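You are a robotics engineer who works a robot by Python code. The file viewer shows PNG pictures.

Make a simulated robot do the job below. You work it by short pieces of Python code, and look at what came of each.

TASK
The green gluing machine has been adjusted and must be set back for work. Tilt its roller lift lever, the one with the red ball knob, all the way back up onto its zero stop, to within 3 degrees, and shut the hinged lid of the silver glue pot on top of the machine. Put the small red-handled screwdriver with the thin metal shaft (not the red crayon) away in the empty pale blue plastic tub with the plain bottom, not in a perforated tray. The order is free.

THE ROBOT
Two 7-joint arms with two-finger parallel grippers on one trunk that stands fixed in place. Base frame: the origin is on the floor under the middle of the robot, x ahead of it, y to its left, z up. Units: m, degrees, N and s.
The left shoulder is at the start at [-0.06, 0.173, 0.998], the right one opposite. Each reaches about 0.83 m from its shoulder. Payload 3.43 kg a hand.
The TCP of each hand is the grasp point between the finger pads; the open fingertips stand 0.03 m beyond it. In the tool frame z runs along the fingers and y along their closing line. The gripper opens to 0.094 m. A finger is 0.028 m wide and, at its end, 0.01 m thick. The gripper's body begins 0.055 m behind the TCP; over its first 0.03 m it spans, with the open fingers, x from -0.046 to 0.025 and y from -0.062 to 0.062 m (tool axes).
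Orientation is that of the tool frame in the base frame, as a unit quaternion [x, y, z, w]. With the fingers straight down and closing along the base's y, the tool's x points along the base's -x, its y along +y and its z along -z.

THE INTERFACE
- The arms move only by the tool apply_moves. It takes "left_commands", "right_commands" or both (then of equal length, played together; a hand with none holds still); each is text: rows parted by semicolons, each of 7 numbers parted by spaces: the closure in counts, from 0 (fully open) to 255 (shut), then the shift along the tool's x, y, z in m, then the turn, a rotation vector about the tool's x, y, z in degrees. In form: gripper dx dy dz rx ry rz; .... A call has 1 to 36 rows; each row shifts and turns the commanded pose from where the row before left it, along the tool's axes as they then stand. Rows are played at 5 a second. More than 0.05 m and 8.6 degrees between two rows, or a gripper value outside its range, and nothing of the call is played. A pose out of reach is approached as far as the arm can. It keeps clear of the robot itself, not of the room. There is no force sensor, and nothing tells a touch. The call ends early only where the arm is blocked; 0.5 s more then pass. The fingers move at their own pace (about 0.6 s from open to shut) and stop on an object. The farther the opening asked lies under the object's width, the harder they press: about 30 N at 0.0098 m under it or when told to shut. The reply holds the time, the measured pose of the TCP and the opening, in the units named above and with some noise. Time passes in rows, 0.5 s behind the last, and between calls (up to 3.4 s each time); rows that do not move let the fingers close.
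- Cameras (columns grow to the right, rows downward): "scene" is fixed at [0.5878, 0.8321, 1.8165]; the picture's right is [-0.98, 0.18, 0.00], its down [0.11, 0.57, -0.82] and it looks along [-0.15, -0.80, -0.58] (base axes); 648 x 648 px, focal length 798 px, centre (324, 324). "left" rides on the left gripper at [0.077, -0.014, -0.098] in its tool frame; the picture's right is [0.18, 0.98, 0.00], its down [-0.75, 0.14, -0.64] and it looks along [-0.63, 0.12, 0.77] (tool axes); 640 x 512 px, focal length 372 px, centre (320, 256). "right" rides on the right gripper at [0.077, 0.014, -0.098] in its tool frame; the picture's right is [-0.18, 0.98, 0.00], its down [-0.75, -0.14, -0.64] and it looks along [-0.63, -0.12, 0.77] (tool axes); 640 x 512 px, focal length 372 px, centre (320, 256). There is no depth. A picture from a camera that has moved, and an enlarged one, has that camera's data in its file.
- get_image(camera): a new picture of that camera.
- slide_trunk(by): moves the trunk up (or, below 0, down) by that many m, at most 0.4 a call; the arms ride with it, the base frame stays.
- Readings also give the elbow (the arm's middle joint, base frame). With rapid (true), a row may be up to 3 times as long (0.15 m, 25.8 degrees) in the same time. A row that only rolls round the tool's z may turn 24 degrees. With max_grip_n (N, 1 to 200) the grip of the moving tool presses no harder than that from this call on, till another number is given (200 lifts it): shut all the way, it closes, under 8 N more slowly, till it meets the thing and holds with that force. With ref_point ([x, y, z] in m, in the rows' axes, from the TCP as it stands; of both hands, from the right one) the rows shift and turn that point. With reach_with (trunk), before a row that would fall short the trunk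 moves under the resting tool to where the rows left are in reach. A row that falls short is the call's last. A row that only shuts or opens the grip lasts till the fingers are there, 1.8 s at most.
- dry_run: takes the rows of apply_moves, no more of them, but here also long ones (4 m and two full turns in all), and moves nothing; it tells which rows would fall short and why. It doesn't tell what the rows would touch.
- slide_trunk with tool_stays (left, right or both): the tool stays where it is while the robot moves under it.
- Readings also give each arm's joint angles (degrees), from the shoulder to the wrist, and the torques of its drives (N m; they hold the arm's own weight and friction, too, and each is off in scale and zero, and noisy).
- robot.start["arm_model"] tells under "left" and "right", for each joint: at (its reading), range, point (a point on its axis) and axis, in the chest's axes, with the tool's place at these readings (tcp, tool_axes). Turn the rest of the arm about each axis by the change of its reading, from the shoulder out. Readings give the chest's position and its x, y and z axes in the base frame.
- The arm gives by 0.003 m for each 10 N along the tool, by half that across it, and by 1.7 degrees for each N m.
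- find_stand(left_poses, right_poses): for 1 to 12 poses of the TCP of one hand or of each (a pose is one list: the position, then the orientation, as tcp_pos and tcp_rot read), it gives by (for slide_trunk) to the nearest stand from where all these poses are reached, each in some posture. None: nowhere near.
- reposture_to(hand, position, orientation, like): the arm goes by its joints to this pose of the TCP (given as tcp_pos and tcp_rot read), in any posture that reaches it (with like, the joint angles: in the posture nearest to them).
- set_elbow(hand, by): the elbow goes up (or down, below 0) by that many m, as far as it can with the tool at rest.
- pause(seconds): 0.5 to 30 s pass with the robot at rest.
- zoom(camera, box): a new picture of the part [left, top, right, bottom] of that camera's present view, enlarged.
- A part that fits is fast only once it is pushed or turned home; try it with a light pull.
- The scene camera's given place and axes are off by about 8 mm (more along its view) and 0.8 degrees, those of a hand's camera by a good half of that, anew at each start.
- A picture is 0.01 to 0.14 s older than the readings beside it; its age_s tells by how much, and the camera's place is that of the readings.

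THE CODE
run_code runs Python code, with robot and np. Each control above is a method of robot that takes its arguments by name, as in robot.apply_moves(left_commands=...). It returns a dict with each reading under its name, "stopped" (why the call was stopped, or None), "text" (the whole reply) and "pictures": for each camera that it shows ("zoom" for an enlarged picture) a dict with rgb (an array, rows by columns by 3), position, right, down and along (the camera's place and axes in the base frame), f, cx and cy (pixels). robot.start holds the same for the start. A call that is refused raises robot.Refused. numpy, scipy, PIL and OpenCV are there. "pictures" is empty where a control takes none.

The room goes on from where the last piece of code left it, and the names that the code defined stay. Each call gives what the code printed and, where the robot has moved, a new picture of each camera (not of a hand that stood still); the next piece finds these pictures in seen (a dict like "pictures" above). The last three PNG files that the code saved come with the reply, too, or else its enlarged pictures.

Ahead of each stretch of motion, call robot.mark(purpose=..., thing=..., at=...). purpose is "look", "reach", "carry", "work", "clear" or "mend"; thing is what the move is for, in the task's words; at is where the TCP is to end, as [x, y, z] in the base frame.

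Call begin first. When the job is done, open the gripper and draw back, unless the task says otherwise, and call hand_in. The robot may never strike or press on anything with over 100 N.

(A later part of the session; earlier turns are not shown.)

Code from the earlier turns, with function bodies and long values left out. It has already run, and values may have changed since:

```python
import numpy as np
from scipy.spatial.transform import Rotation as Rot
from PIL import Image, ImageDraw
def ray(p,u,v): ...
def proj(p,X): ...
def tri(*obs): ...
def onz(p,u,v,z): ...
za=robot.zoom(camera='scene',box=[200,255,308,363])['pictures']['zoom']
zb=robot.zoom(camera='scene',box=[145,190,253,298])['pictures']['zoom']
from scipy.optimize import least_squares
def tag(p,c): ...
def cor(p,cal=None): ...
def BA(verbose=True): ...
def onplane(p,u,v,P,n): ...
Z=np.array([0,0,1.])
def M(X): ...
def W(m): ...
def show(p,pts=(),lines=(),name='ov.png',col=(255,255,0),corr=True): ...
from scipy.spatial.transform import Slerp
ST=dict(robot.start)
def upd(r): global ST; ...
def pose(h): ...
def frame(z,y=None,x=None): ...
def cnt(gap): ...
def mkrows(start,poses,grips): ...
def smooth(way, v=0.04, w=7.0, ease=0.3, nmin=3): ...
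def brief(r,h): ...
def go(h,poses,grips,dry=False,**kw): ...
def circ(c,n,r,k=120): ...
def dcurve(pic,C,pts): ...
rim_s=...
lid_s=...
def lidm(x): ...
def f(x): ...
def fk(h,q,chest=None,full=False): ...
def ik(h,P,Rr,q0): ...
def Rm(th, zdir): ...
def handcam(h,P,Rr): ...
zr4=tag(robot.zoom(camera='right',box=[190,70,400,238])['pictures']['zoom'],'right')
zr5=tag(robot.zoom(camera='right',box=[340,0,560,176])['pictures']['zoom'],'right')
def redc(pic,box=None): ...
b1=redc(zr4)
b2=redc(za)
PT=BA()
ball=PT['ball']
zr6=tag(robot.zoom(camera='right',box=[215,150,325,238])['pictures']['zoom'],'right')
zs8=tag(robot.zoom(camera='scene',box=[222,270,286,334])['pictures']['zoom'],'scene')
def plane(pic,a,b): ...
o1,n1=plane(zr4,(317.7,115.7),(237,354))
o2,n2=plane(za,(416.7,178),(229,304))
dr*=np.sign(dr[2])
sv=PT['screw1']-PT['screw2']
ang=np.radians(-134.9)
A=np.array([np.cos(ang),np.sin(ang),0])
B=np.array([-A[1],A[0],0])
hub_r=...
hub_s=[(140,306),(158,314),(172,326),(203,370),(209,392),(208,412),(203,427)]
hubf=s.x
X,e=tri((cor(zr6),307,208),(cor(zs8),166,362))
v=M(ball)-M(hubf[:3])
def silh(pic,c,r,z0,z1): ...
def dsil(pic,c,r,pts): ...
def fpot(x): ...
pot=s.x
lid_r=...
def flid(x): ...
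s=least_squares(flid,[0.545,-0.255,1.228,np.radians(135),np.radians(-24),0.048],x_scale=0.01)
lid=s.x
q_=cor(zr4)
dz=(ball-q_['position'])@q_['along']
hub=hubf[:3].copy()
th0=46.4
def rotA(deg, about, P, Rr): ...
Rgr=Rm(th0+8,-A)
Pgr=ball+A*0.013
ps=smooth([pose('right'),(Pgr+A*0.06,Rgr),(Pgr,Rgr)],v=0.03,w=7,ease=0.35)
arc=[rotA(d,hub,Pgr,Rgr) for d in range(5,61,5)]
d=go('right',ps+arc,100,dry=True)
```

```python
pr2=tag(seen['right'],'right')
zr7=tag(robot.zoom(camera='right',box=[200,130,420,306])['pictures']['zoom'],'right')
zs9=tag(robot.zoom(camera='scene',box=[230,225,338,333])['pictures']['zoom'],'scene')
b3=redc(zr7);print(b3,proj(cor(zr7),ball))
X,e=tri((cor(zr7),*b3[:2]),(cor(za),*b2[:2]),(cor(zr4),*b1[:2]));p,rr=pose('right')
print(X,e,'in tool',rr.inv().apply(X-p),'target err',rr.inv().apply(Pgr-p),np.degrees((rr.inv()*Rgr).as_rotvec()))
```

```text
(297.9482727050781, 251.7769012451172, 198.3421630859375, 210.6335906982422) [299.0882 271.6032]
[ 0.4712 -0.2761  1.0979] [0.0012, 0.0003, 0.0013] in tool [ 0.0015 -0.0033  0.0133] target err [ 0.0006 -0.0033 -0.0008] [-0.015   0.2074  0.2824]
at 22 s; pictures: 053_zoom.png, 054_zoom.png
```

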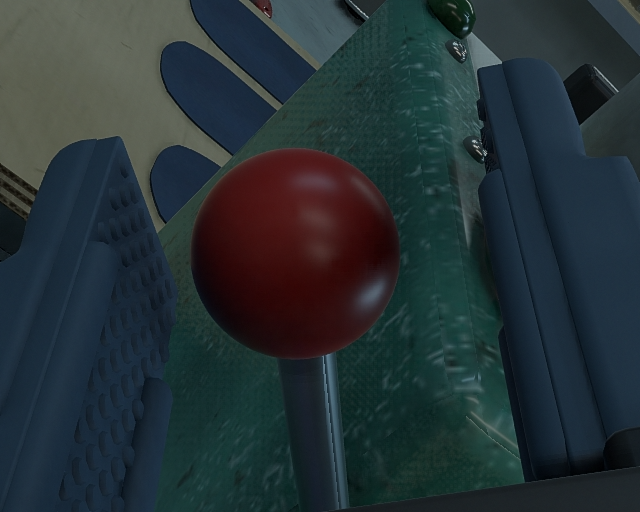

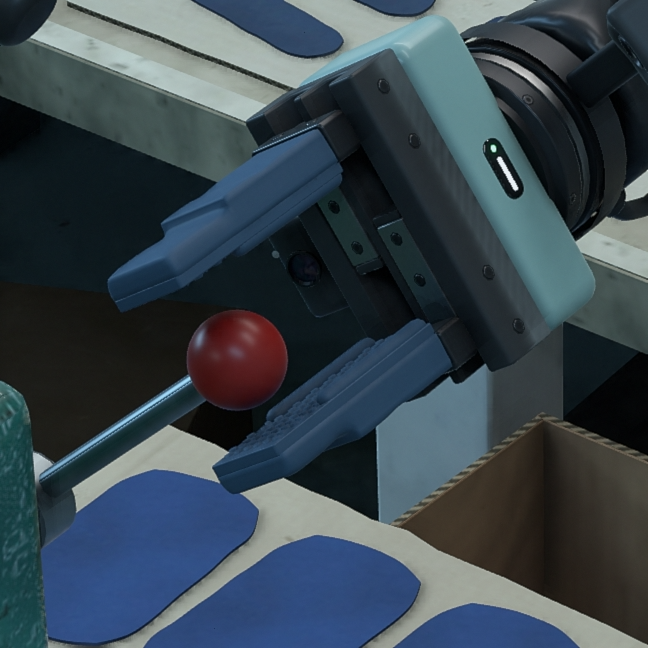

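```python
def jac(h,q):
    p0,r0=fk(h,q);J=[]
    for i in range(7):
        q2=np.array(q,float);q2[i]+=0.05;p1,r1=fk(h,q2);J.append((p1-p0)/np.radians(0.05))
    return np.array(J)
def ang_of(X): v=M(X)-M(hub);return np.degrees(np.arctan2(-v[1],v[2])),np.hypot(v[1],v[2]),M(X)[0]
def mv(h,start,poses,grips,**kw):
    if np.isscalar(grips): grips=[grips]*len(poses)
    return upd(robot.apply_moves(**{h+'_commands':mkrows(start,poses,grips)},**kw))
N0=pose('right');lev=0.0
LOG=[]
def status():
    p,rr=pose('right');Xb=p+rr.apply([0.0015,0,0.0133]);n=rotA(lev,hub,*N0);Xn=n[0]+n[1].apply([0.0015,0,0.0133])
    th=ang_of(Xb);t=B*np.cos(np.radians(th[0]))+Z*np.sin(np.radians(th[0]))
    print('cmd %.1f hand %.1f r %.4f a %.4f gap %.4f'%(ang_of(Xn)[0],*th,ST['right_finger_gap']),'tau',ST['right_joint torques'],'J.t',(jac('right',ST['right_joint angles'])@t).round(2),ST['stopped'])
status()
robot.mark(purpose='work',thing='roller lift lever with the red ball knob',at=[float(x) for x in rotA(44.4,hub,*N0)[0]])
r=mv('right',N0,[N0],255,max_grip_n=10);status()
ds=[1,3.5,7,11,15,18,20]
r=mv('right',N0,[rotA(d,hub,*N0) for d in ds],255);lev=ds[-1];status()
zs10=tag(robot.zoom(camera='scene',box=[205,215,313,323])['pictures']['zoom'],'scene')
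```

```text
cmd 44.6 hand 44.6 r 0.0985 a 0.2081 gap 0.0484 tau [-3.05, -14.38, 3.28, -7.06, 0.8, 0.62, 0.05] J.t [ 0.09 -0.28 -0.02 -0.37  0.19 -0.03 -0.  ] None
cmd 44.6 hand 44.9 r 0.0984 a 0.2079 gap 0.0274 tau [-2.44, -15.31, 3.2, -7.53, 1.32, 0.43, -0.01] J.t [ 0.09 -0.28 -0.02 -0.37  0.19 -0.03 -0.  ] None
cmd 24.6 hand 26.0 r 0.1000 a 0.2079 gap 0.0274 tau [-2.52, -16.02, 2.98, -8.81, 1.59, 0.09, -0.08] J.t [ 0.18 -0.15 -0.12 -0.32  0.16 -0.11 -0.  ] None
at 26 s; pictures: scene, right, 057_zoom.png
```

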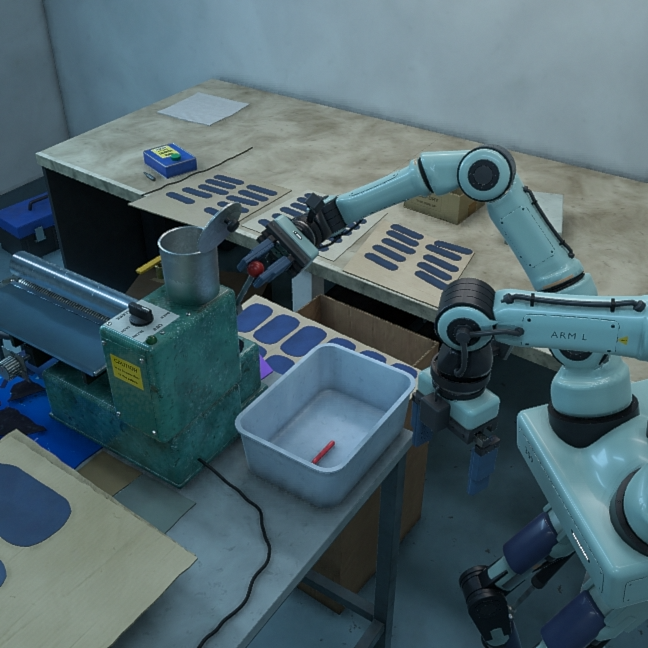

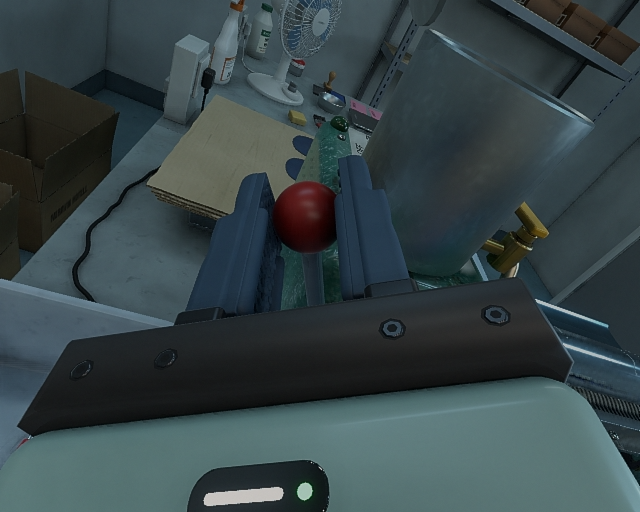

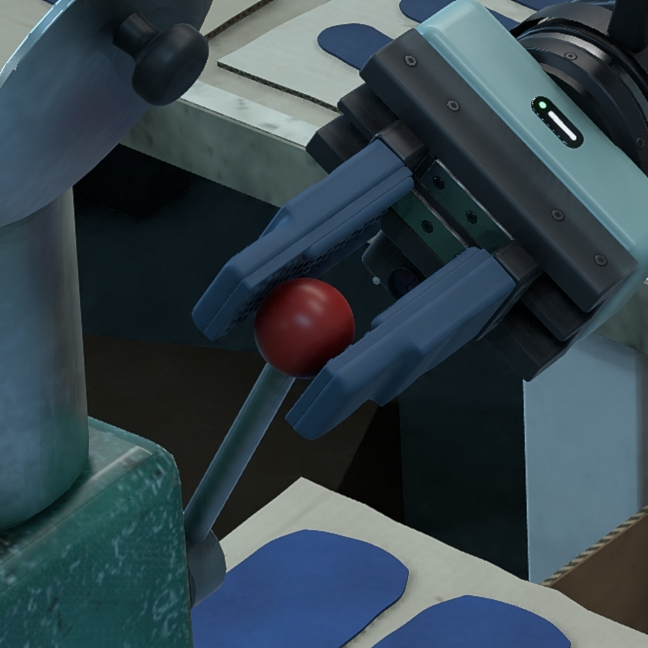

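```python
def ball_scene(pic,u,v):
    X=onplane(pic,u,v,ball,A);return ang_of(X)
print('scene',ball_scene(zs10,305,328))
def state():
    p,rr=pose('right');Xb=p+rr.apply([0.0015,0,0.0133]);n=rotA(lev,hub,*N0);Xn=n[0]+n[1].apply([0.0015,0,0.0133])
    th=ang_of(Xb)[0];t=B*np.cos(np.radians(th))+Z*np.sin(np.radians(th))
    return th,th-ang_of(Xn)[0],np.array(ST['right_joint torques']),jac('right',ST['right_joint angles'])@t,ST['right_finger_gap']
prev=state()
for step in (6,5,5,4,4,3):
    r=mv('right',rotA(lev,hub,*N0),[rotA(lev+step*f,hub,*N0) for f in (0.5,1)],255);lev+=step;status()
    cur=state();dF=((cur[2]-prev[2])@cur[3])/(cur[3]@cur[3]);print('   lag %.2f dF %.1f'%(cur[1],dF))
    if r['stopped'] or cur[1]-prev[1]>1.3 or dF>5 or cur[4]>0.0285: print('resistance');break
    prev=cur
zs11=tag(robot.zoom(camera='scene',box=[190,210,298,318])['pictures']['zoom'],'scene')
```

```text
scene (np.float64(26.560183370115624), np.float64(0.09679311263909195), np.float64(0.20918150297175425))
cmd 18.6 hand 20.1 r 0.0993 a 0.2096 gap 0.0274 tau [-3.07, -16.18, 3.21, -8.64, 1.66, 0.04, -0.05] J.t [ 0.21 -0.1  -0.14 -0.29  0.14 -0.14 -0.  ] None
   lag 1.48 dF -0.8
cmd 13.6 hand 14.7 r 0.0992 a 0.2080 gap 0.0274 tau [-2.98, -16.67, 3.06, -8.79, 1.57, -0.13, -0.04] J.t [ 0.23 -0.06 -0.17 -0.26  0.13 -0.15 -0.  ] None
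   lag 1.11 dF 0.7
cmd 8.6 hand 10.3 r 0.0983 a 0.2090 gap 0.0274 tau [-2.44, -15.97, 2.63, -8.23, 1.42, -0.23, 0.06] J.t [ 0.25 -0.02 -0.18 -0.24  0.11 -0.17 -0.  ] None
   lag 1.76 dF 0.4
cmd 4.6 hand 6.4 r 0.0999 a 0.2077 gap 0.0274 tau [-2.13, -15.24, 2.05, -7.55, 1.1, -0.42, 0.03] J.t [ 0.27  0.02 -0.2  -0.21  0.1  -0.18 -0.  ] None
   lag 1.78 dF 0.3
cmd 0.6 hand 1.5 r 0.0995 a 0.2088 gap 0.0274 tau [-1.96, -15.5, 2.37, -7.4, 1.17, -0.44, -0.02] J.t [ 0.28  0.06 -0.21 -0.18  0.08 -0.19 -0.  ] None
   lag 0.96 dF -0.3
cmd -2.4 hand -0.6 r 0.0998 a 0.2081 gap 0.0274 tau [-2.08, -15.49, 1.75, -7.61, 0.86, -0.5, -0.01] J.t [ 0.29  0.08 -0.22 -0.17  0.07 -0.19 -0.  ] None
   lag 1.86 dF 0.6
at 31 s; pictures: scene, right, 065_zoom.png
```

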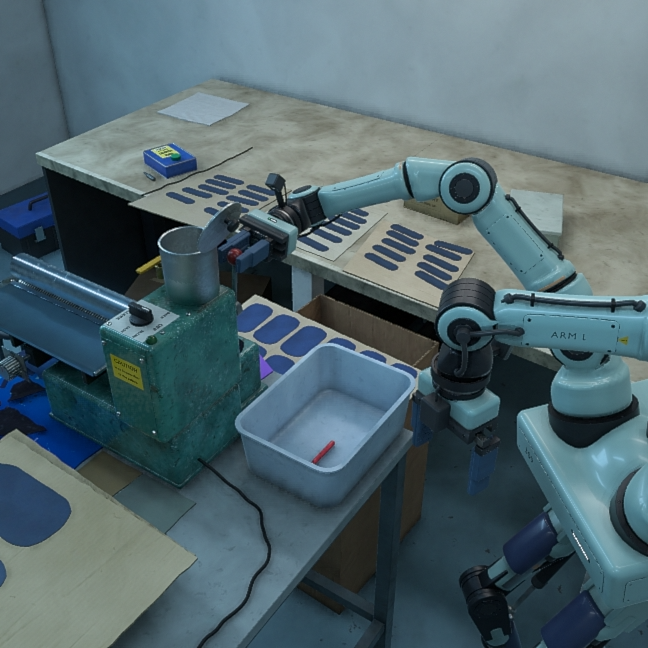

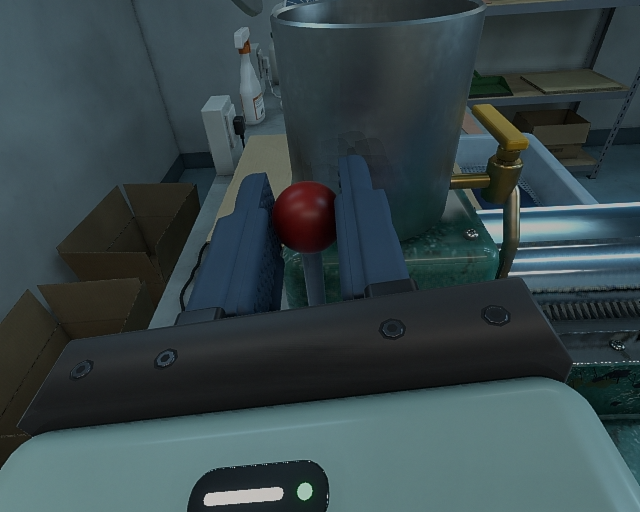

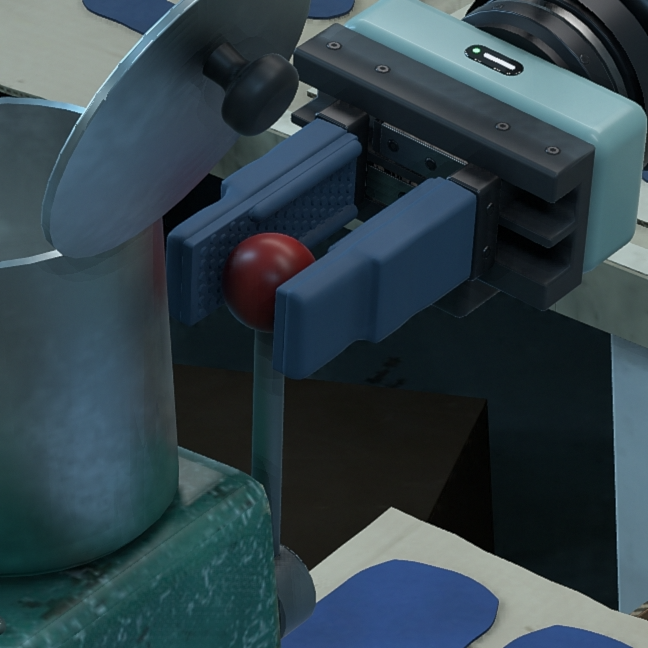

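```python
pr3=tag(seen['right'],'right')
print('scene',ball_scene(zs11,273,283))
print('pot silhouettes',dsil(pr3,pot[:3],pot[3],[(274,50),(287,160),(474,50),(450,190)]),dcurve(pr3,circ(pot[:3],Z,pot[3]),[(272,20),(380,27),(484,5)]))
p,rr=pose('right')
print('tip to pot wall',min(np.linalg.norm((p+rr.apply([x,y,0.03])-pot[:3])[:2])-pot[3] for x in(-.014,.014) for y in (.014,.024)))
prev=state()
for step in (3,):
    r=mv('right',rotA(lev,hub,*N0),[rotA(lev+step*f,hub,*N0) for f in (0.5,1)],255);lev+=step;status()
    cur=state();dF=((cur[2]-prev[2])@cur[3])/(cur[3]@cur[3]);print('   lag %.2f dF %.1f'%(cur[1],dF))
zs12=tag(robot.zoom(camera='scene',box=[190,210,298,318])['pictures']['zoom'],'scene')
```

```text
scene (np.float64(0.44075282226332835), np.float64(0.0966701590016574), np.float64(0.20918150297175425))
pot silhouettes [1.4084 0.2144 6.1435 3.3295] [2.1989 4.4864 0.8519]
tip to pot wall 0.012376451075612499
cmd -5.4 hand -3.7 r 0.0983 a 0.2091 gap 0.0274 tau [-2.36, -15.72, 1.86, -7.54, 0.94, -0.73, -0.07] J.t [ 0.3   0.11 -0.23 -0.14  0.06 -0.2  -0.  ] None
   lag 1.68 dF -0.4
at 32 s; pictures: scene, right, 068_zoom.png
```

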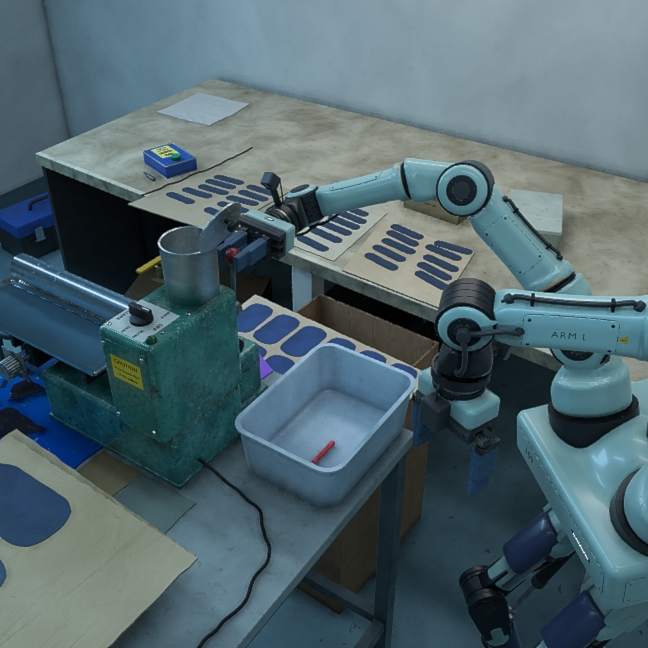

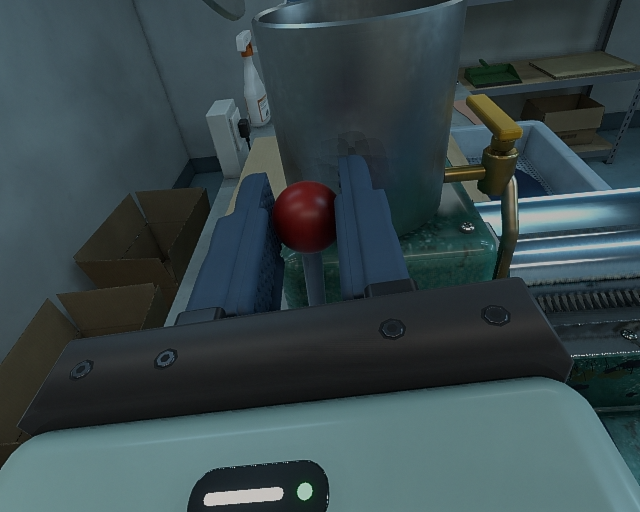

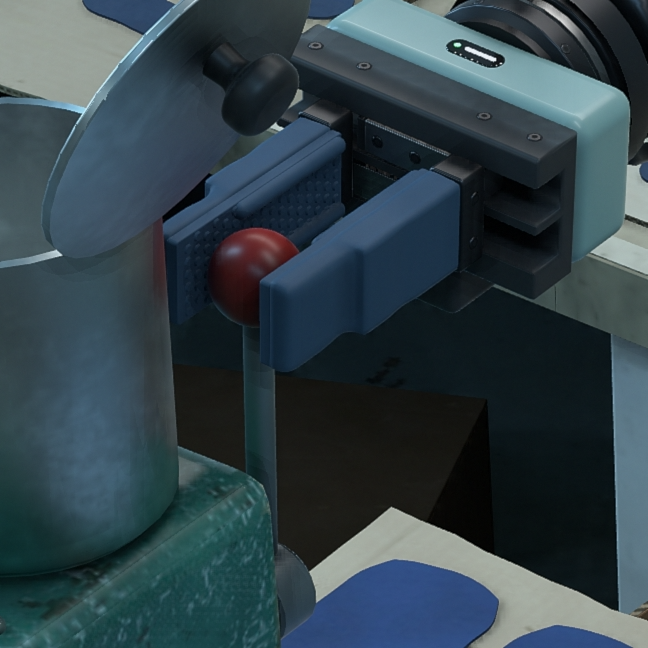

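```python
robot.mark(purpose='work',thing='roller lift lever with the red ball knob',at=[float(x) for x in rotA(60,hub,*N0)[0]])
prev=state();base_lag=1.6
for step in (4,4,4,4,4,4):
    r=mv('right',rotA(lev,hub,*N0),[rotA(lev+step*f,hub,*N0) for f in (0.5,1)],255);lev+=step;status()
    cur=state();dF=((cur[2]-prev[2])@cur[3])/(cur[3]@cur[3]);print('   lag %.2f dF %.1f'%(cur[1],dF))
    if r['stopped'] or cur[1]-base_lag>1.2 or dF>3.5 or cur[4]>0.0283: print('resistance');break
    prev=cur
zs13=tag(robot.zoom(camera='scene',box=[190,210,298,318])['pictures']['zoom'],'scene')
```

```text
cmd -9.4 hand -7.2 r 0.0991 a 0.2080 gap 0.0274 tau [-1.6, -15.56, 2.08, -6.36, 0.64, -0.56, -0.08] J.t [ 0.31  0.14 -0.24 -0.12  0.05 -0.2  -0.  ] None
   lag 2.23 dF 0.1
cmd -13.4 hand -11.1 r 0.0995 a 0.2073 gap 0.0273 tau [-1.09, -14.92, 1.25, -6.58, 0.43, -0.55, 0.0] J.t [ 0.32  0.18 -0.24 -0.09  0.03 -0.2  -0.  ] None
   lag 2.26 dF 2.0
cmd -17.4 hand -13.8 r 0.0983 a 0.2078 gap 0.0273 tau [-0.82, -15.55, 1.02, -7.71, 0.86, -1.36, -0.01] J.t [ 0.32  0.2  -0.25 -0.07  0.02 -0.2  -0.  ] None
   lag 3.62 dF 1.1
resistance
at 34 s; pictures: scene, right, 073_zoom.png
```

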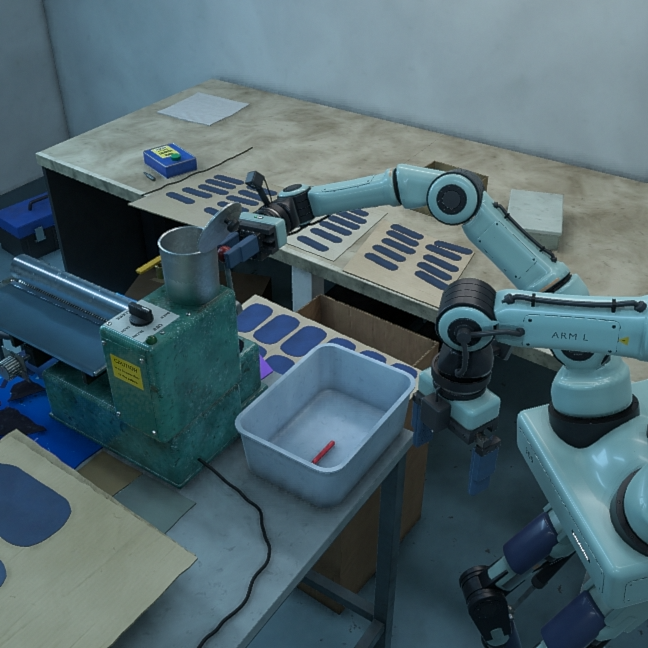

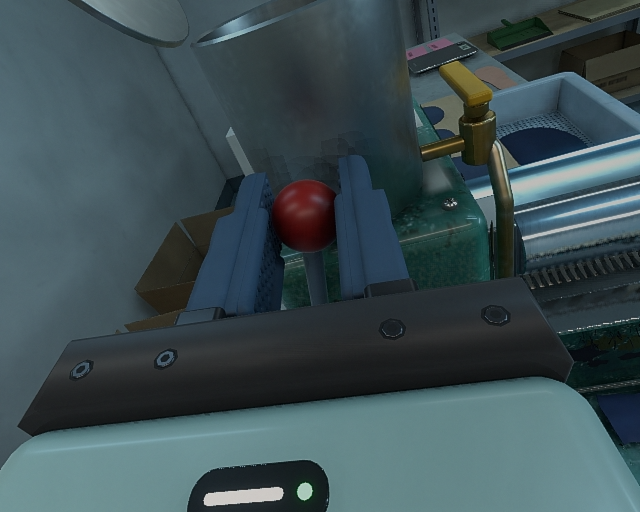

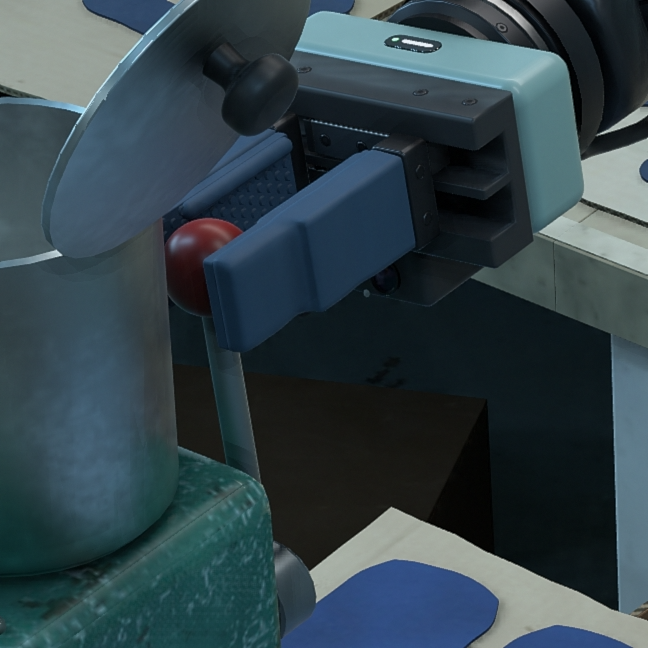

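```python
print('scene',ball_scene(zs13,211,268))
RB=[205,240,259,294]
ra=tag(robot.zoom(camera='scene',box=RB)['pictures']['zoom'],'scene')
prev=state();step=2.5
r=mv('right',rotA(lev,hub,*N0),[rotA(lev+step*f,hub,*N0) for f in (0.5,1)],255);lev+=step;status()
cur=state();dF=((cur[2]-prev[2])@cur[3])/(cur[3]@cur[3]);print('   lag %.2f dF %.1f'%(cur[1],dF))
rb=tag(robot.zoom(camera='scene',box=RB)['pictures']['zoom'],'scene')
Image.fromarray(np.hstack([ra['rgb'],rb['rgb']])).save('cmp.png')
```

```text
scene (np.float64(-13.137481066401175), np.float64(0.09661225497015326), np.float64(0.20918150297175425))
cmd -19.9 hand -14.2 r 0.0976 a 0.2087 gap 0.0274 tau [0.99, -14.01, -0.57, -8.8, 1.32, -3.62, -0.03] J.t [ 0.32  0.2  -0.25 -0.06  0.01 -0.2  -0.  ] None
   lag 5.70 dF 7.2
at 35 s; pictures: scene, cmp.png
```

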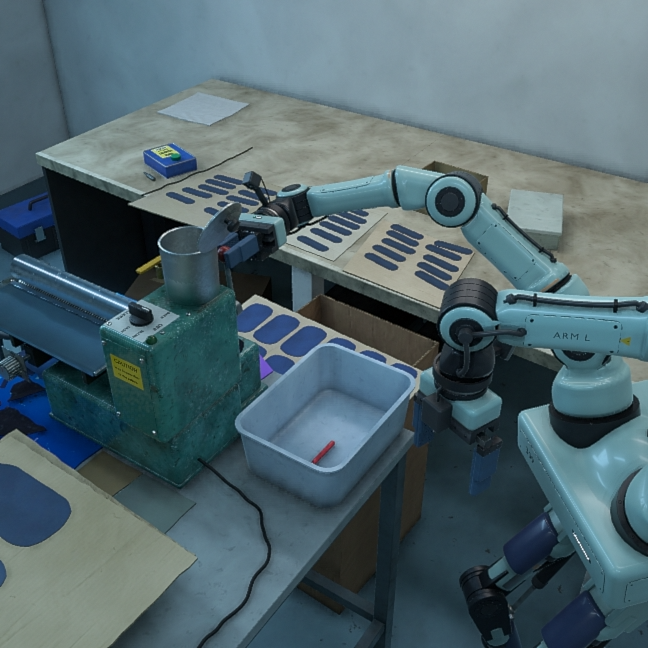

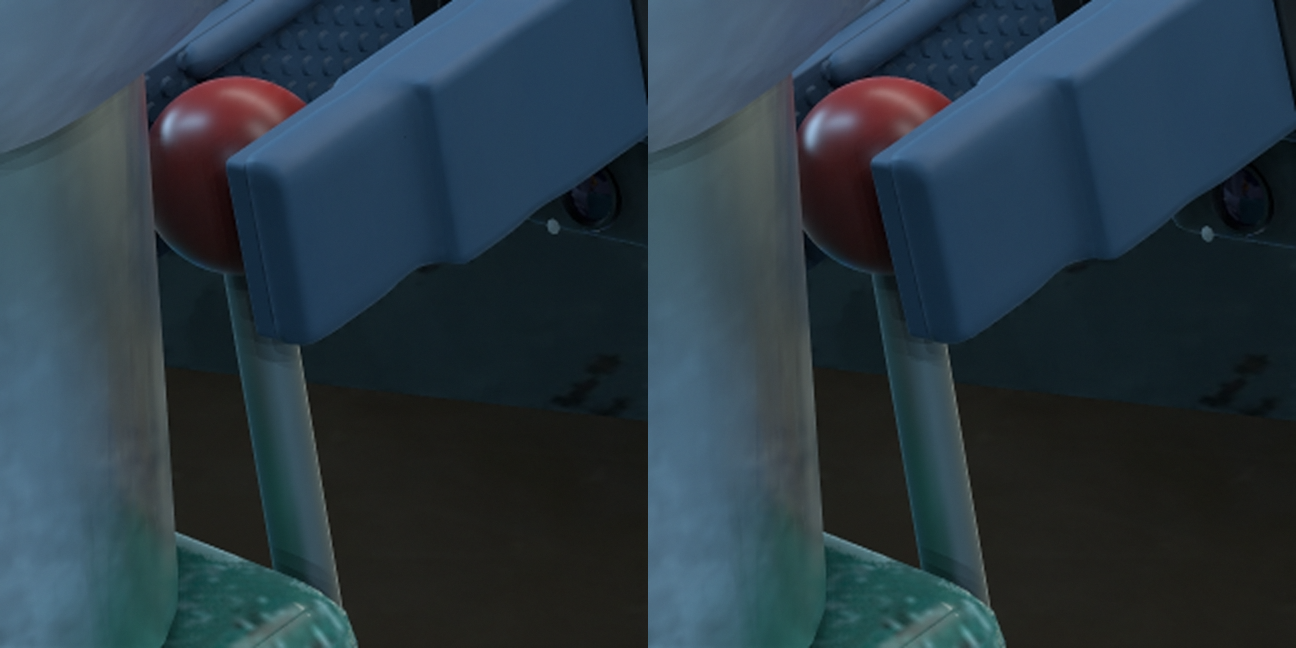

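```python
pr4=tag(robot.get_image(camera='right')['pictures']['right'],'right')
zk=tag(robot.zoom(camera='scene',box=[205,196,259,250])['pictures']['zoom'],'scene')
zr8=tag(robot.zoom(camera='right',box=[60,0,260,160])['pictures']['zoom'],'right')
X,e=tri((cor(zr5),351,12),(cor(zb),530,215));print('knob head',X,M(X),e)
Image.fromarray(zk['rgb']).save('a.png');Image.fromarray(zr8['rgb']).save('b.png')
```

```text
knob head [ 0.5258 -0.2304  1.2376] [ 0.1372 -0.0517  1.2376] [0.0009, 0.0009]
at 37 s; pictures: a.png, b.png
```

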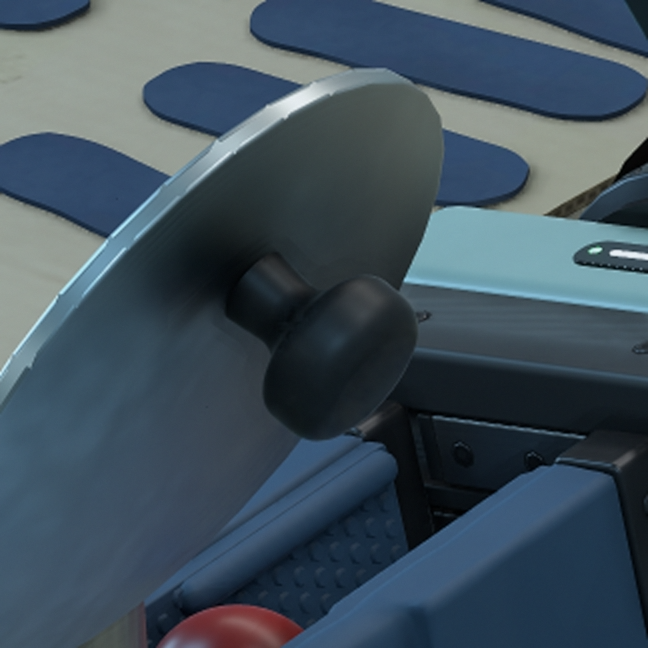

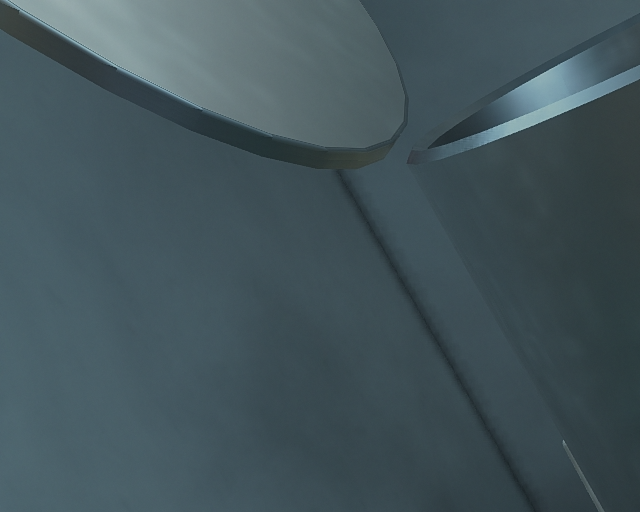

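```python
u8=[(15,8),(115,67),(200,107),(272,135),(327,148),(370,148),(397,135),(405,105),(395,60),(362,2)]
ub=[(313,340),(315,308),(338,258),(372,208),(415,157),(465,110),(510,80),(545,70)]
u5=[(493,10),(484,48),(452,103),(400,165),(340,215),(285,250),(240,266)]
def flid(x):
    n=np.array([np.cos(x[3])*np.cos(x[4]),np.sin(x[3])*np.cos(x[4]),np.sin(x[4])])
    C=circ(x[:3],n,x[5]);return np.concatenate([dcurve(zb,C,ub)/3.8,dcurve(zr5,C,u5)/3.8,dcurve(zr8,C,u8)/9])
s=least_squares(flid,lid,x_scale=0.01);lu=s.x;print('lid underside',M(lu[:3]),np.degrees(lu[3:5]),lu[5],s.fun.round(1))
def fpot2(x):
    C=circ(x[:3],Z,x[3])
    return np.concatenate([dcurve(zb,C,rim_s)/3.8,dcurve(zr8,C,[(411,151),(450,120),(540,67),(639,14),(470,141),(550,110),(639,66)])/9,dcurve(pr3,C,[(271,15),(330,24),(380,23),(440,14),(484,2)])/3,dcurve(zr5,C,[(197,253),(217,292),(240,365)])/3.8,dcurve(pr2,C,[(503,87),(560,135),(606,212)])/2.5])
s=least_squares(fpot2,pot,x_scale=0.01);pt2=s.x;print('pot',M(pt2[:3]),pt2[3],s.fun.round(1))
op=90-np.degrees(lu[4]);Co=M(lu[:3])[1:];Cc=M(pt2[:3])[1:]+[0,0.0003]
ch=Co-Cc;Lc=np.linalg.norm(ch);rad=Lc/2/np.sin(np.radians(op/2));nn=np.array([-ch[1],ch[0]])/Lc;nn*=-np.sign(nn[1])
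hg=(Co+Cc)/2+nn*rad*np.cos(np.radians(op/2));print('open',op,'hinge',hg,rad)
dl=np.array([np.cos(np.radians(op)),np.sin(np.radians(op))]);nl=np.array([-np.sin(np.radians(op)),np.cos(np.radians(op))])
for nm,(u,v) in dict(head=(340,357),base=(257,287)).items():
    X=onplane(zk,u,v,lu[:3],A);m=M(X)[1:]-hg;print(nm,M(X),'radial',m@dl,'normal',m@nl)
```

```text
lid underside [ 0.1334 -0.0243  1.2292] [135.614  -25.4973] 0.04715412798667487 [1.1 0.1 0.  0.2 0.1 0.2 0.8 1.5 0.9 0.4 0.3 0.2 0.6 0.3 0.4 0.2 0.1 0.2
 0.1 0.  0.1 0.3 0.3 0.5 0.5]
pot [0.1335 0.0447 1.1854] 0.04574418722540508 [0.5 0.2 0.6 0.6 0.2 0.1 0.1 0.1 0.4 0.  0.4 0.4 0.9 0.5 0.3 0.2 0.  0.1
 0.4 0.7 0.6 0.8 0.1 0.4 0.2 0.  0.1 0.3 0.7 1.2]
open 115.49731068016936 hinge [-0.0035  1.1857] 0.0482273900440858
head [ 0.1334 -0.0549  1.2414] radial 0.07242021604071021 normal 0.02238405792134537
base [ 0.1334 -0.0421  1.2475] radial 0.07235820196816686 normal 0.00825399985847176
at 37 s; pictures: none, as the robot has not moved
```

```python
HG=W([0.1334,hg[0],hg[1]]);OP=op
def lidaxes(o):
    o=np.radians(o);return B*np.cos(o)+Z*np.sin(o),-B*np.sin(o)+Z*np.cos(o)
def knobpose(o,psi=15,zk_=0.015,nrm=0.0272):
    d,n=lidaxes(o);z=-A*np.cos(np.radians(psi))+d*np.sin(np.radians(psi))
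    return HG+d*0.0724+n*nrm-z*zk_,frame(z,x=n)
def boxpts(x,y,z,st=0.005):
    g=[np.linspace(a,b,max(2,int(abs(b-a)/st)+1)) for a,b in (x,y,z)];return np.stack(np.meshgrid(*g),-1).reshape(-1,3)
def handpts(gap):
    g=gap/2;P=[]
    for s_ in (1,-1): P+=[boxpts((-.014,.014),(s_*g,s_*(g+.01)),(0,.03),.003),boxpts((-.015,.015),(s_*g,s_*(g+.016)),(-.055,0.002))]
    P+=[boxpts((-.025,.025),(-.062,.062),(-.1,-.055),.008),boxpts((-.046,-.025),(-.018,.018),(-.095,-.055)),boxpts((.065,.105),(-.005,.035),(-.125,-.09),.01),boxpts((-.04,.04),(-.04,.04),(-.2,-.1),.02)]
    return np.vstack(P)
def cyl(X,c,n,r,h0,h1):
    v=X-c;h=v@n;rr=np.linalg.norm(v-h[:,None]*n,axis=1);a=rr-r;b=np.maximum(h0-h,h-h1)
    return (np.minimum(np.maximum(a,b),0)+np.hypot(np.maximum(a,0),np.maximum(b,0))).min()
BALL=rotA(46.4+13.1,hub,ball,Rot.identity())[0]
def clear(P,Rr,gap,o):
    X=P+Rr.apply(handpts(gap));d,n=lidaxes(o);hb=hub-A*0.006;rd=BALL-hb;L_=np.linalg.norm(rd)
    return dict(ball=np.linalg.norm(X-BALL,axis=1).min()-.0137,rod=cyl(X,hb,rd/L_,.0045,0,L_),pot=cyl(X,pt2[:3],Z,.046,-.11,0),
      lid=min(cyl(X,HG+d*.048,n,.0475,0,.004),cyl(X,HG+d*.048,n,.03,0,.009)),knob=cyl(X,HG+d*.0724,n,.0123,.015,.029))
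def rep(ps,gaps,os):
    for (P,Rr),g,o in zip(ps,gaps,os): print(M(P).round(3),{k:int(round(v*1000)) for k,v in clear(P,Rr,g,o).items()})
Ncur=rotA(lev,hub,*N0);Nrel=rotA(lev-3.2,hub,*N0)
Pk,Rk=knobpose(OP)
p,rr=pose('right')
sl=Slerp([0,1],Rot.concatenate([rr,Rk]))
way=[(p,rr),(p+A*0.04+Z*0.004,sl(0.08)),(W([0.262,-0.01,1.19]),sl(0.5)),(Pk-Rk.apply([0,0,0.062]),sl(0.94)),(Pk,Rk)]
ps=smooth(way,v=0.022,w=8.3,ease=0.15)
rep(ps,[0.052]*len(ps),[OP]*len(ps))
os=np.linspace(OP,0,15);arc=[knobpose(o) for o in os]
print();rep(arc,[0.0245]*15,os)
d=go('right',ps+arc[1:][::2][:36-len(ps)],110,dry=True)
q=ST['right_joint angles']
for P,Rr in ps+arc: q,e=ik('right',P,Rr,q)
print(q,e)
```

```text
[0.225 0.037 1.124] {'ball': 10, 'rod': 18, 'pot': 17, 'lid': 62, 'knob': 118}
[0.236 0.038 1.124] {'ball': 10, 'rod': 17, 'pot': 28, 'lid': 69, 'knob': 124}
[0.253 0.039 1.126] {'ball': 13, 'rod': 21, 'pot': 45, 'lid': 81, 'knob': 134}
[0.265 0.034 1.13 ] {'ball': 22, 'rod': 31, 'pot': 56, 'lid': 88, 'knob': 139}
[0.269 0.026 1.138] {'ball': 22, 'rod': 32, 'pot': 59, 'lid': 88, 'knob': 137}
[0.27  0.018 1.148] {'ball': 26, 'rod': 37, 'pot': 61, 'lid': 84, 'knob': 132}
[0.271 0.01  1.16 ] {'ball': 36, 'rod': 47, 'pot': 62, 'lid': 79, 'knob': 125}
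[0.269 0.002 1.172] {'ball': 44, 'rod': 53, 'pot': 61, 'lid': 72, 'knob': 117}
[ 0.266 -0.005  1.183] {'ball': 49, 'rod': 59, 'pot': 61, 'lid': 64, 'knob': 109}
[ 0.261 -0.011  1.191] {'ball': 53, 'rod': 63, 'pot': 62, 'lid': 58, 'knob': 101}
[ 0.256 -0.016  1.197] {'ball': 55, 'rod': 64, 'pot': 61, 'lid': 51, 'knob': 92}
[ 0.249 -0.021  1.201] {'ball': 57, 'rod': 67, 'pot': 56, 'lid': 44, 'knob': 83}
[ 0.242 -0.027  1.206] {'ball': 57, 'rod': 67, 'pot': 52, 'lid': 37, 'knob': 74}
[ 0.234 -0.033  1.21 ] {'ball': 59, 'rod': 68, 'pot': 46, 'lid': 29, 'knob': 65}
[ 0.224 -0.04   1.214] {'ball': 57, 'rod': 66, 'pot': 42, 'lid': 18, 'knob': 55}
[ 0.214 -0.047  1.219] {'ball': 51, 'rod': 60, 'pot': 39, 'lid': 12, 'knob': 46}
[ 0.2   -0.054  1.224] {'ball': 48, 'rod': 58, 'pot': 40, 'lid': 9, 'knob': 33}
[ 0.178 -0.056  1.229] {'ball': 47, 'rod': 57, 'pot': 35, 'lid': 7, 'knob': 17}
[ 0.161 -0.057  1.233] {'ball': 45, 'rod': 56, 'pot': 32, 'lid': 5, 'knob': 13}
[ 0.151 -0.057  1.235] {'ball': 45, 'rod': 55, 'pot': 27, 'lid': 4, 'knob': 14}
[ 0.148 -0.058  1.236] {'ball': 45, 'rod': 55, 'pot': 24, 'lid': 3, 'knob': 14}

[ 0.148 -0.058  1.236] {'ball': 45, 'rod': 55, 'pot': 24, 'lid': 3, 'knob': 0}
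[ 0.148 -0.05   1.243] {'ball': 46, 'rod': 56, 'pot': 25, 'lid': 3, 'knob': 0}
[ 0.148 -0.041  1.249] {'ball': 47, 'rod': 57, 'pot': 25, 'lid': 3, 'knob': 0}
[ 0.148 -0.032  1.254] {'ball': 48, 'rod': 58, 'pot': 26, 'lid': 3, 'knob': 0}
[ 0.148 -0.022  1.257] {'ball': 50, 'rod': 60, 'pot': 27, 'lid': 3, 'knob': 0}
[ 0.148 -0.011  1.259] {'ball': 52, 'rod': 62, 'pot': 27, 'lid': 3, 'knob': 0}
[ 0.148 -0.001  1.259] {'ball': 54, 'rod': 64, 'pot': 27, 'lid': 3, 'knob': 0}
[0.148 0.01  1.258] {'ball': 54, 'rod': 65, 'pot': 27, 'lid': 3, 'knob': 0}
[0.148 0.02  1.255] {'ball': 52, 'rod': 63, 'pot': 24, 'lid': 3, 'knob': 0}
[0.148 0.03  1.251] {'ball': 51, 'rod': 62, 'pot': 20, 'lid': 3, 'knob': 0}
[0.148 0.039 1.246] {'ball': 49, 'rod': 61, 'pot': 18, 'lid': 3, 'knob': 0}
[0.148 0.047 1.239] {'ball': 44, 'rod': 56, 'pot': 17, 'lid': 3, 'knob': 0}
[0.148 0.054 1.231] {'ball': 38, 'rod': 51, 'pot': 17, 'lid': 3, 'knob': 0}
[0.148 0.06  1.222] {'ball': 33, 'rod': 46, 'pot': 17, 'lid': 3, 'knob': 0}
[0.148 0.065 1.213] {'ball': 28, 'rod': 41, 'pot': 13, 'lid': 3, 'knob': 0}
28 rows: every row is in reach
[22.2968 27.9147  9.3516 53.0805 72.5677 47.2236 84.2705] 0.00480940872592346
at 39 s; pictures: scene
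```

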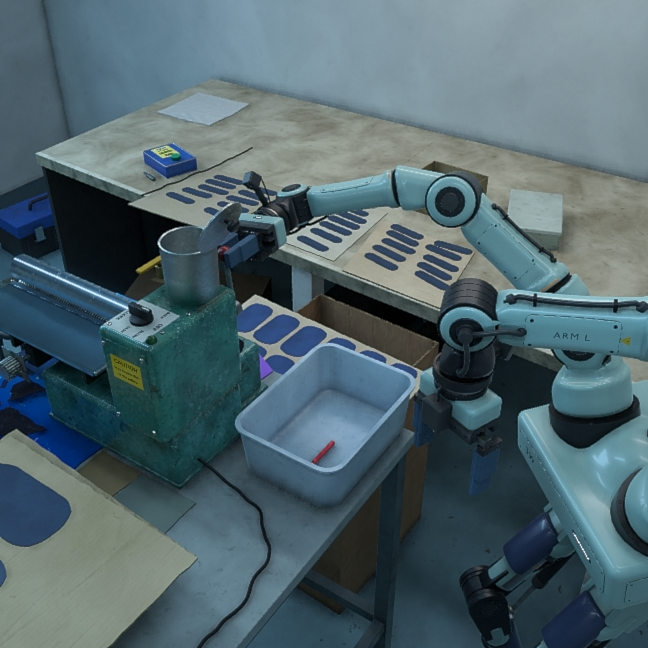

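```python
robot.mark(purpose='clear',thing='roller lift lever with the red ball knob',at=[float(x) for x in W([0.265,0.035,1.13])])
r=mv('right',Ncur,[rotA(lev-2.5,hub,*N0),rotA(lev-3.5,hub,*N0),rotA(lev-4.2,hub,*N0)],cnt(0.054));brief(r,'right')
p,rr=pose('right');print(M(p),clear(p,rr,ST['right_finger_gap'],OP))
if ST['right_finger_gap']>0.045:
    d_,n_=lidaxes(OP);pre=Pk-Rk.apply([0,0,0.04])+n_*0.004
    sl=Slerp([0,1],Rot.concatenate([rr,Rk]))
    way=[(p,rr),(p+A*0.04+Z*0.004,sl(0.08)),(W([0.262,-0.015,1.19]),sl(0.52)),(Pk-Rk.apply([0,0,0.07])+n_*0.008,sl(0.93)),(pre,Rk)]
    ps=smooth(way,v=0.024,w=8.3,ease=0.15)
    print(min(min(clear(P,R_,0.054,OP).values()) for P,R_ in ps),len(ps))
    robot.mark(purpose='reach',thing='hinged lid of the silver glue pot',at=[float(x) for x in Pk])
    r=go('right',ps,cnt(0.054))
    zs14=tag(robot.zoom(camera='scene',box=[190,190,298,298])['pictures']['zoom'],'scene')
```

```text
stopped None t 40.5
  tcp_pos [0.5292, -0.353, 1.123]
  tcp_rot [0.667, 0.24, 0.637, -0.304]
  finger_gap 0.0536
  joint angles [36.4, 29.4, 11.5, 62.9, 75.8, 71.5, 76.7]
  joint torques [-3.6, -18.02, 3.25, -7.77, 1.05, 0.35, 0.01]
  elbow [0.1262, -0.3625, 1.1843]
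  chest [-0.0899, -0.0002, 1.0024]
[0.2216 0.0372 1.123 ] {'ball': np.float64(0.01062757661881127), 'rod': np.float64(0.017602871615687722), 'pot': np.float64(0.014761128852596228), 'lid': np.float64(0.061633328132941895), 'knob': np.float64(0.11715426758211925)}
0.008199999999999924 19
stopped None t 44.6
  tcp_pos [0.4885, -0.2631, 1.2229]
  tcp_rot [0.064, 0.616, 0.665, 0.418]
  finger_gap 0.0536
  joint angles [36.5, 16.6, 20.9, 79.6, 88.1, 72.2, -51.1]
  joint torques [-3.48, -15.13, 4.02, -7.28, 1.08, 0.34, -0.03]
  elbow [0.0843, -0.3357, 1.2384]
  chest [-0.0897, -0.0004, 1.0025]
at 45 s; pictures: scene, right, 086_zoom.png
```

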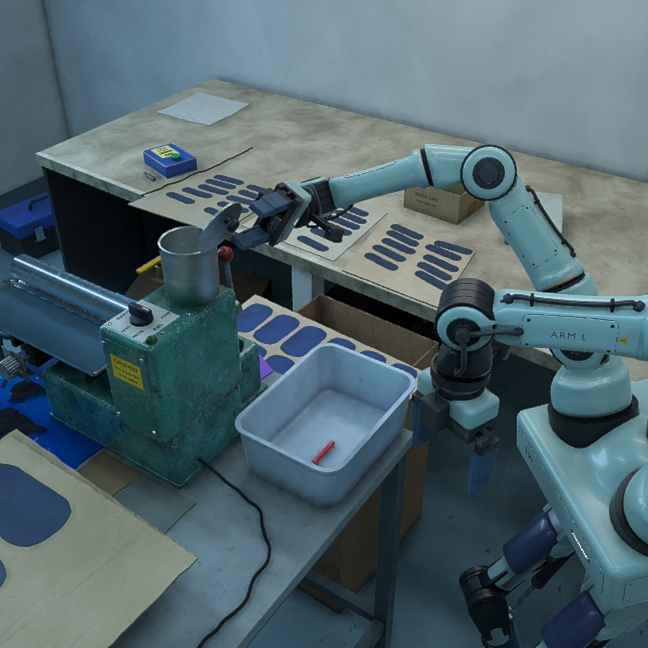

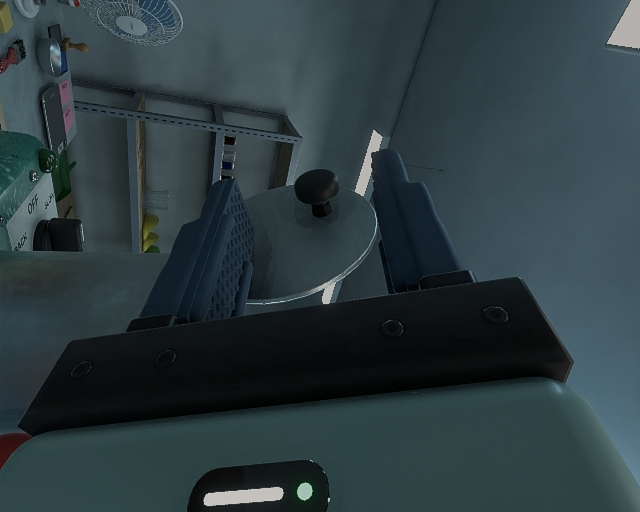

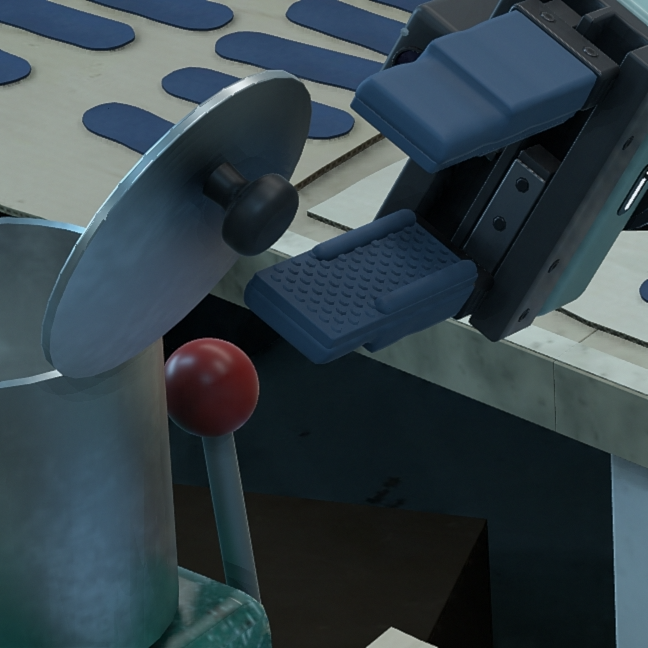

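```python
print('lever',ball_scene(zs14,211,387))
zr9=tag(robot.zoom(camera='right',box=[210,140,420,308])['pictures']['zoom'],'right')
d_,n_=lidaxes(OP);K=HG+d_*0.0724+n_*0.0224
show(zr9,[K,HG+d_*0.0724+n_*0.008],[circ(HG+d_*0.0482,n_,0.0472),circ(K,n_,0.01225)])
p,rr=pose('right');print(rr.inv().apply(K-p),rr.inv().apply(pre-p))
```

```text
lever (np.float64(-13.073212704794665), np.float64(0.09693419364411152), np.float64(0.2091815029717542))
[-0.0083  0.0022  0.0558] [0.0007 0.0023 0.0008]
at 45 s; pictures: ov.png
```

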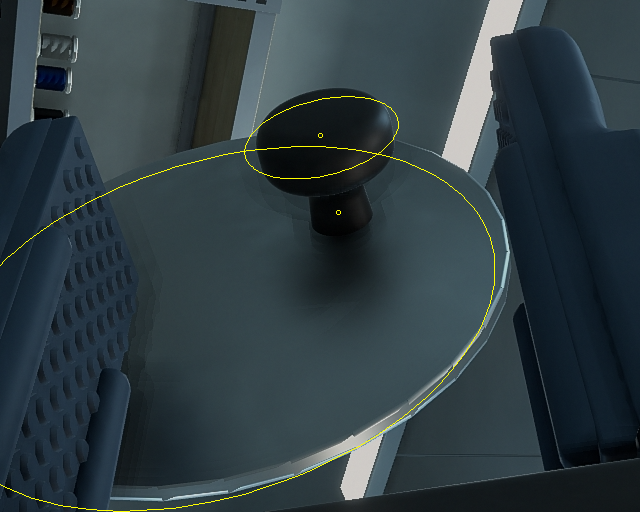

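```python
K,e=tri((cor(zr9),326,142),(cor(zk),340,357));Kb,e2=tri((cor(zr9),342,222),(cor(zk),255,287))
print(M(K),e,(K-HG)@d_,(K-HG)@n_,'base',(Kb-HG)@d_,(Kb-HG)@n_,e2)
zt_=Rk.apply([0,0,1]);Pk2=K+n_*0.004-zt_*0.015
print('normal of TCP',(Pk2-HG)@n_,rr.inv().apply(Pk2-p),clear(Pk2,Rk,0.022,OP))
ps=smooth([pose('right'),(Pk2,Rk)],v=0.016,ease=0.4)
r=go('right',ps,[int(x) for x in np.linspace(cnt(0.052),cnt(0.04),len(ps))])
p,rr=pose('right');print('knob in tool',rr.inv().apply(K-p))
```

```text
[ 0.134  -0.0545  1.2417] [0.0005, 0.0005] 0.07245139103330443 0.0219043234463428 base 0.07188025661763726 0.007285782323616662 [0.0007, 0.0007]
normal of TCP 0.025904323446342754 [-0.0047  0.0025  0.0402] {'ball': np.float64(0.04465319747123092), 'rod': np.float64(0.0551169970916729), 'pot': np.float64(0.023924637939385873), 'lid': np.float64(0.0019043234463426897), 'knob': np.float64(-0.0014930816092936366)}
stopped None t 46.0
  tcp_pos [0.5154, -0.2342, 1.2367]
  tcp_rot [0.067, 0.615, 0.663, 0.422]
  finger_gap 0.0399
  joint angles [31.4, 19.1, 22.2, 75.4, 86.8, 65.7, -49.4]
  joint torques [-3.85, -15.45, 3.83, -7.45, 0.92, 0.33, 0.07]
  elbow [0.1016, -0.3289, 1.2317]
  chest [-0.0897, -0.0004, 1.0025]
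knob in tool [-0.0038  0.0002  0.0137]
at 46 s; pictures: scene, right
```

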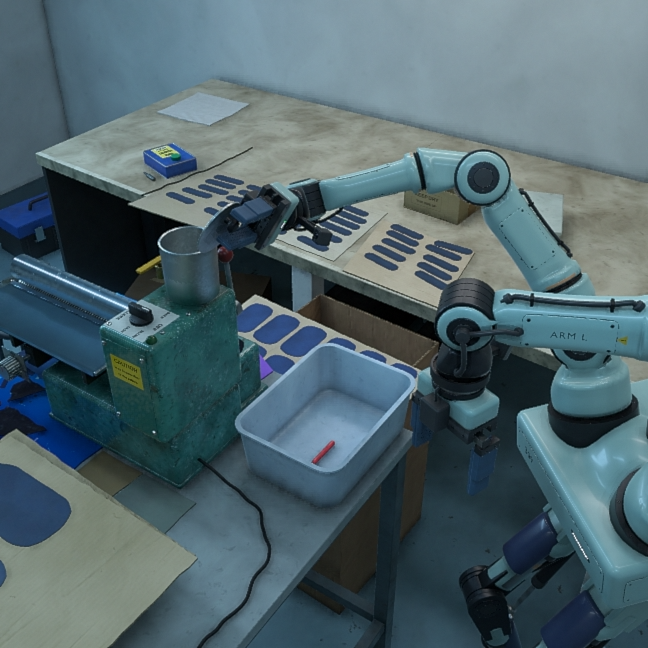

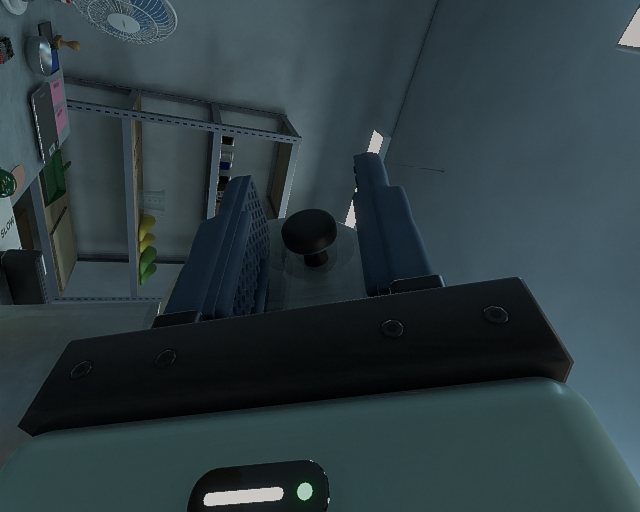

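```python
L0=pose('right')
def lidpose(deg): return rotA(deg,HG,*L0)
n=20;x=np.linspace(0,1,1001);vel=np.minimum(1,np.minimum(x,1-x)/0.22);cum=np.concatenate([[0],np.cumsum((vel[1:]+vel[:-1])/2)]);cum/=cum[-1]
ds=np.interp(np.arange(1,n+1)/n,x,cum)*106;print(np.diff(ds).max(),M(lidpose(OP)[0]))
d=robot.dry_run(right_commands=mkrows(L0,[lidpose(t) for t in list(ds)+[112,118]],[255]*(n+2)));print(d['text'])
if 'every row' in d['text']:
    robot.mark(purpose='work',thing='hinged lid of the silver glue pot',at=[float(x) for x in lidpose(OP)[0]])
    r=mv('right',L0,[L0],255,max_grip_n=9);brief(r,'right')
    if 0.016<ST['right_finger_gap']<0.028:
        r=mv('right',L0,[lidpose(t) for t in ds],255);lidc=ds[-1];brief(r,'right')
        p,rr=pose('right');print('err',rr.inv().apply(lidpose(lidc)[0]-p),np.degrees((rr.inv()*lidpose(lidc)[1]).as_rotvec()))
        zs15=tag(robot.zoom(camera='scene',box=[145,180,253,288])['pictures']['zoom'],'scene')
```

```text
6.79487179487181 [0.1472 0.0652 1.2115]
every row is in reach
stopped None t 47.6
  tcp_pos [0.5147, -0.2332, 1.2344]
  tcp_rot [0.067, 0.616, 0.662, 0.421]
  finger_gap 0.0213
  joint angles [31.4, 19.0, 22.2, 75.4, 86.8, 65.6, -49.4]
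  joint torques [-3.85, -17.87, 4.52, -7.54, 1.28, 0.9, 0.06]
  elbow [0.0988, -0.3297, 1.2338]
  chest [-0.0894, 0.0004, 1.0012]
stopped None t 52.0
  tcp_pos [0.5973, -0.3154, 1.2206]
  tcp_rot [0.653, 0.236, 0.707, -0.135]
  finger_gap 0.0213
  joint angles [23.6, 26.6, 12.2, 55.3, 74.6, 46.6, 72.5]
  joint torques [-4.84, -17.98, 3.42, -7.66, 0.68, 0.71, 0.1]
  elbow [0.1383, -0.3276, 1.2055]
  chest [-0.0894, 0.0003, 1.0012]
err [0.0017 0.0014 0.0001] [-0.3456 -0.0378 -0.2028]
at 52 s; pictures: scene, right, 094_zoom.png
```

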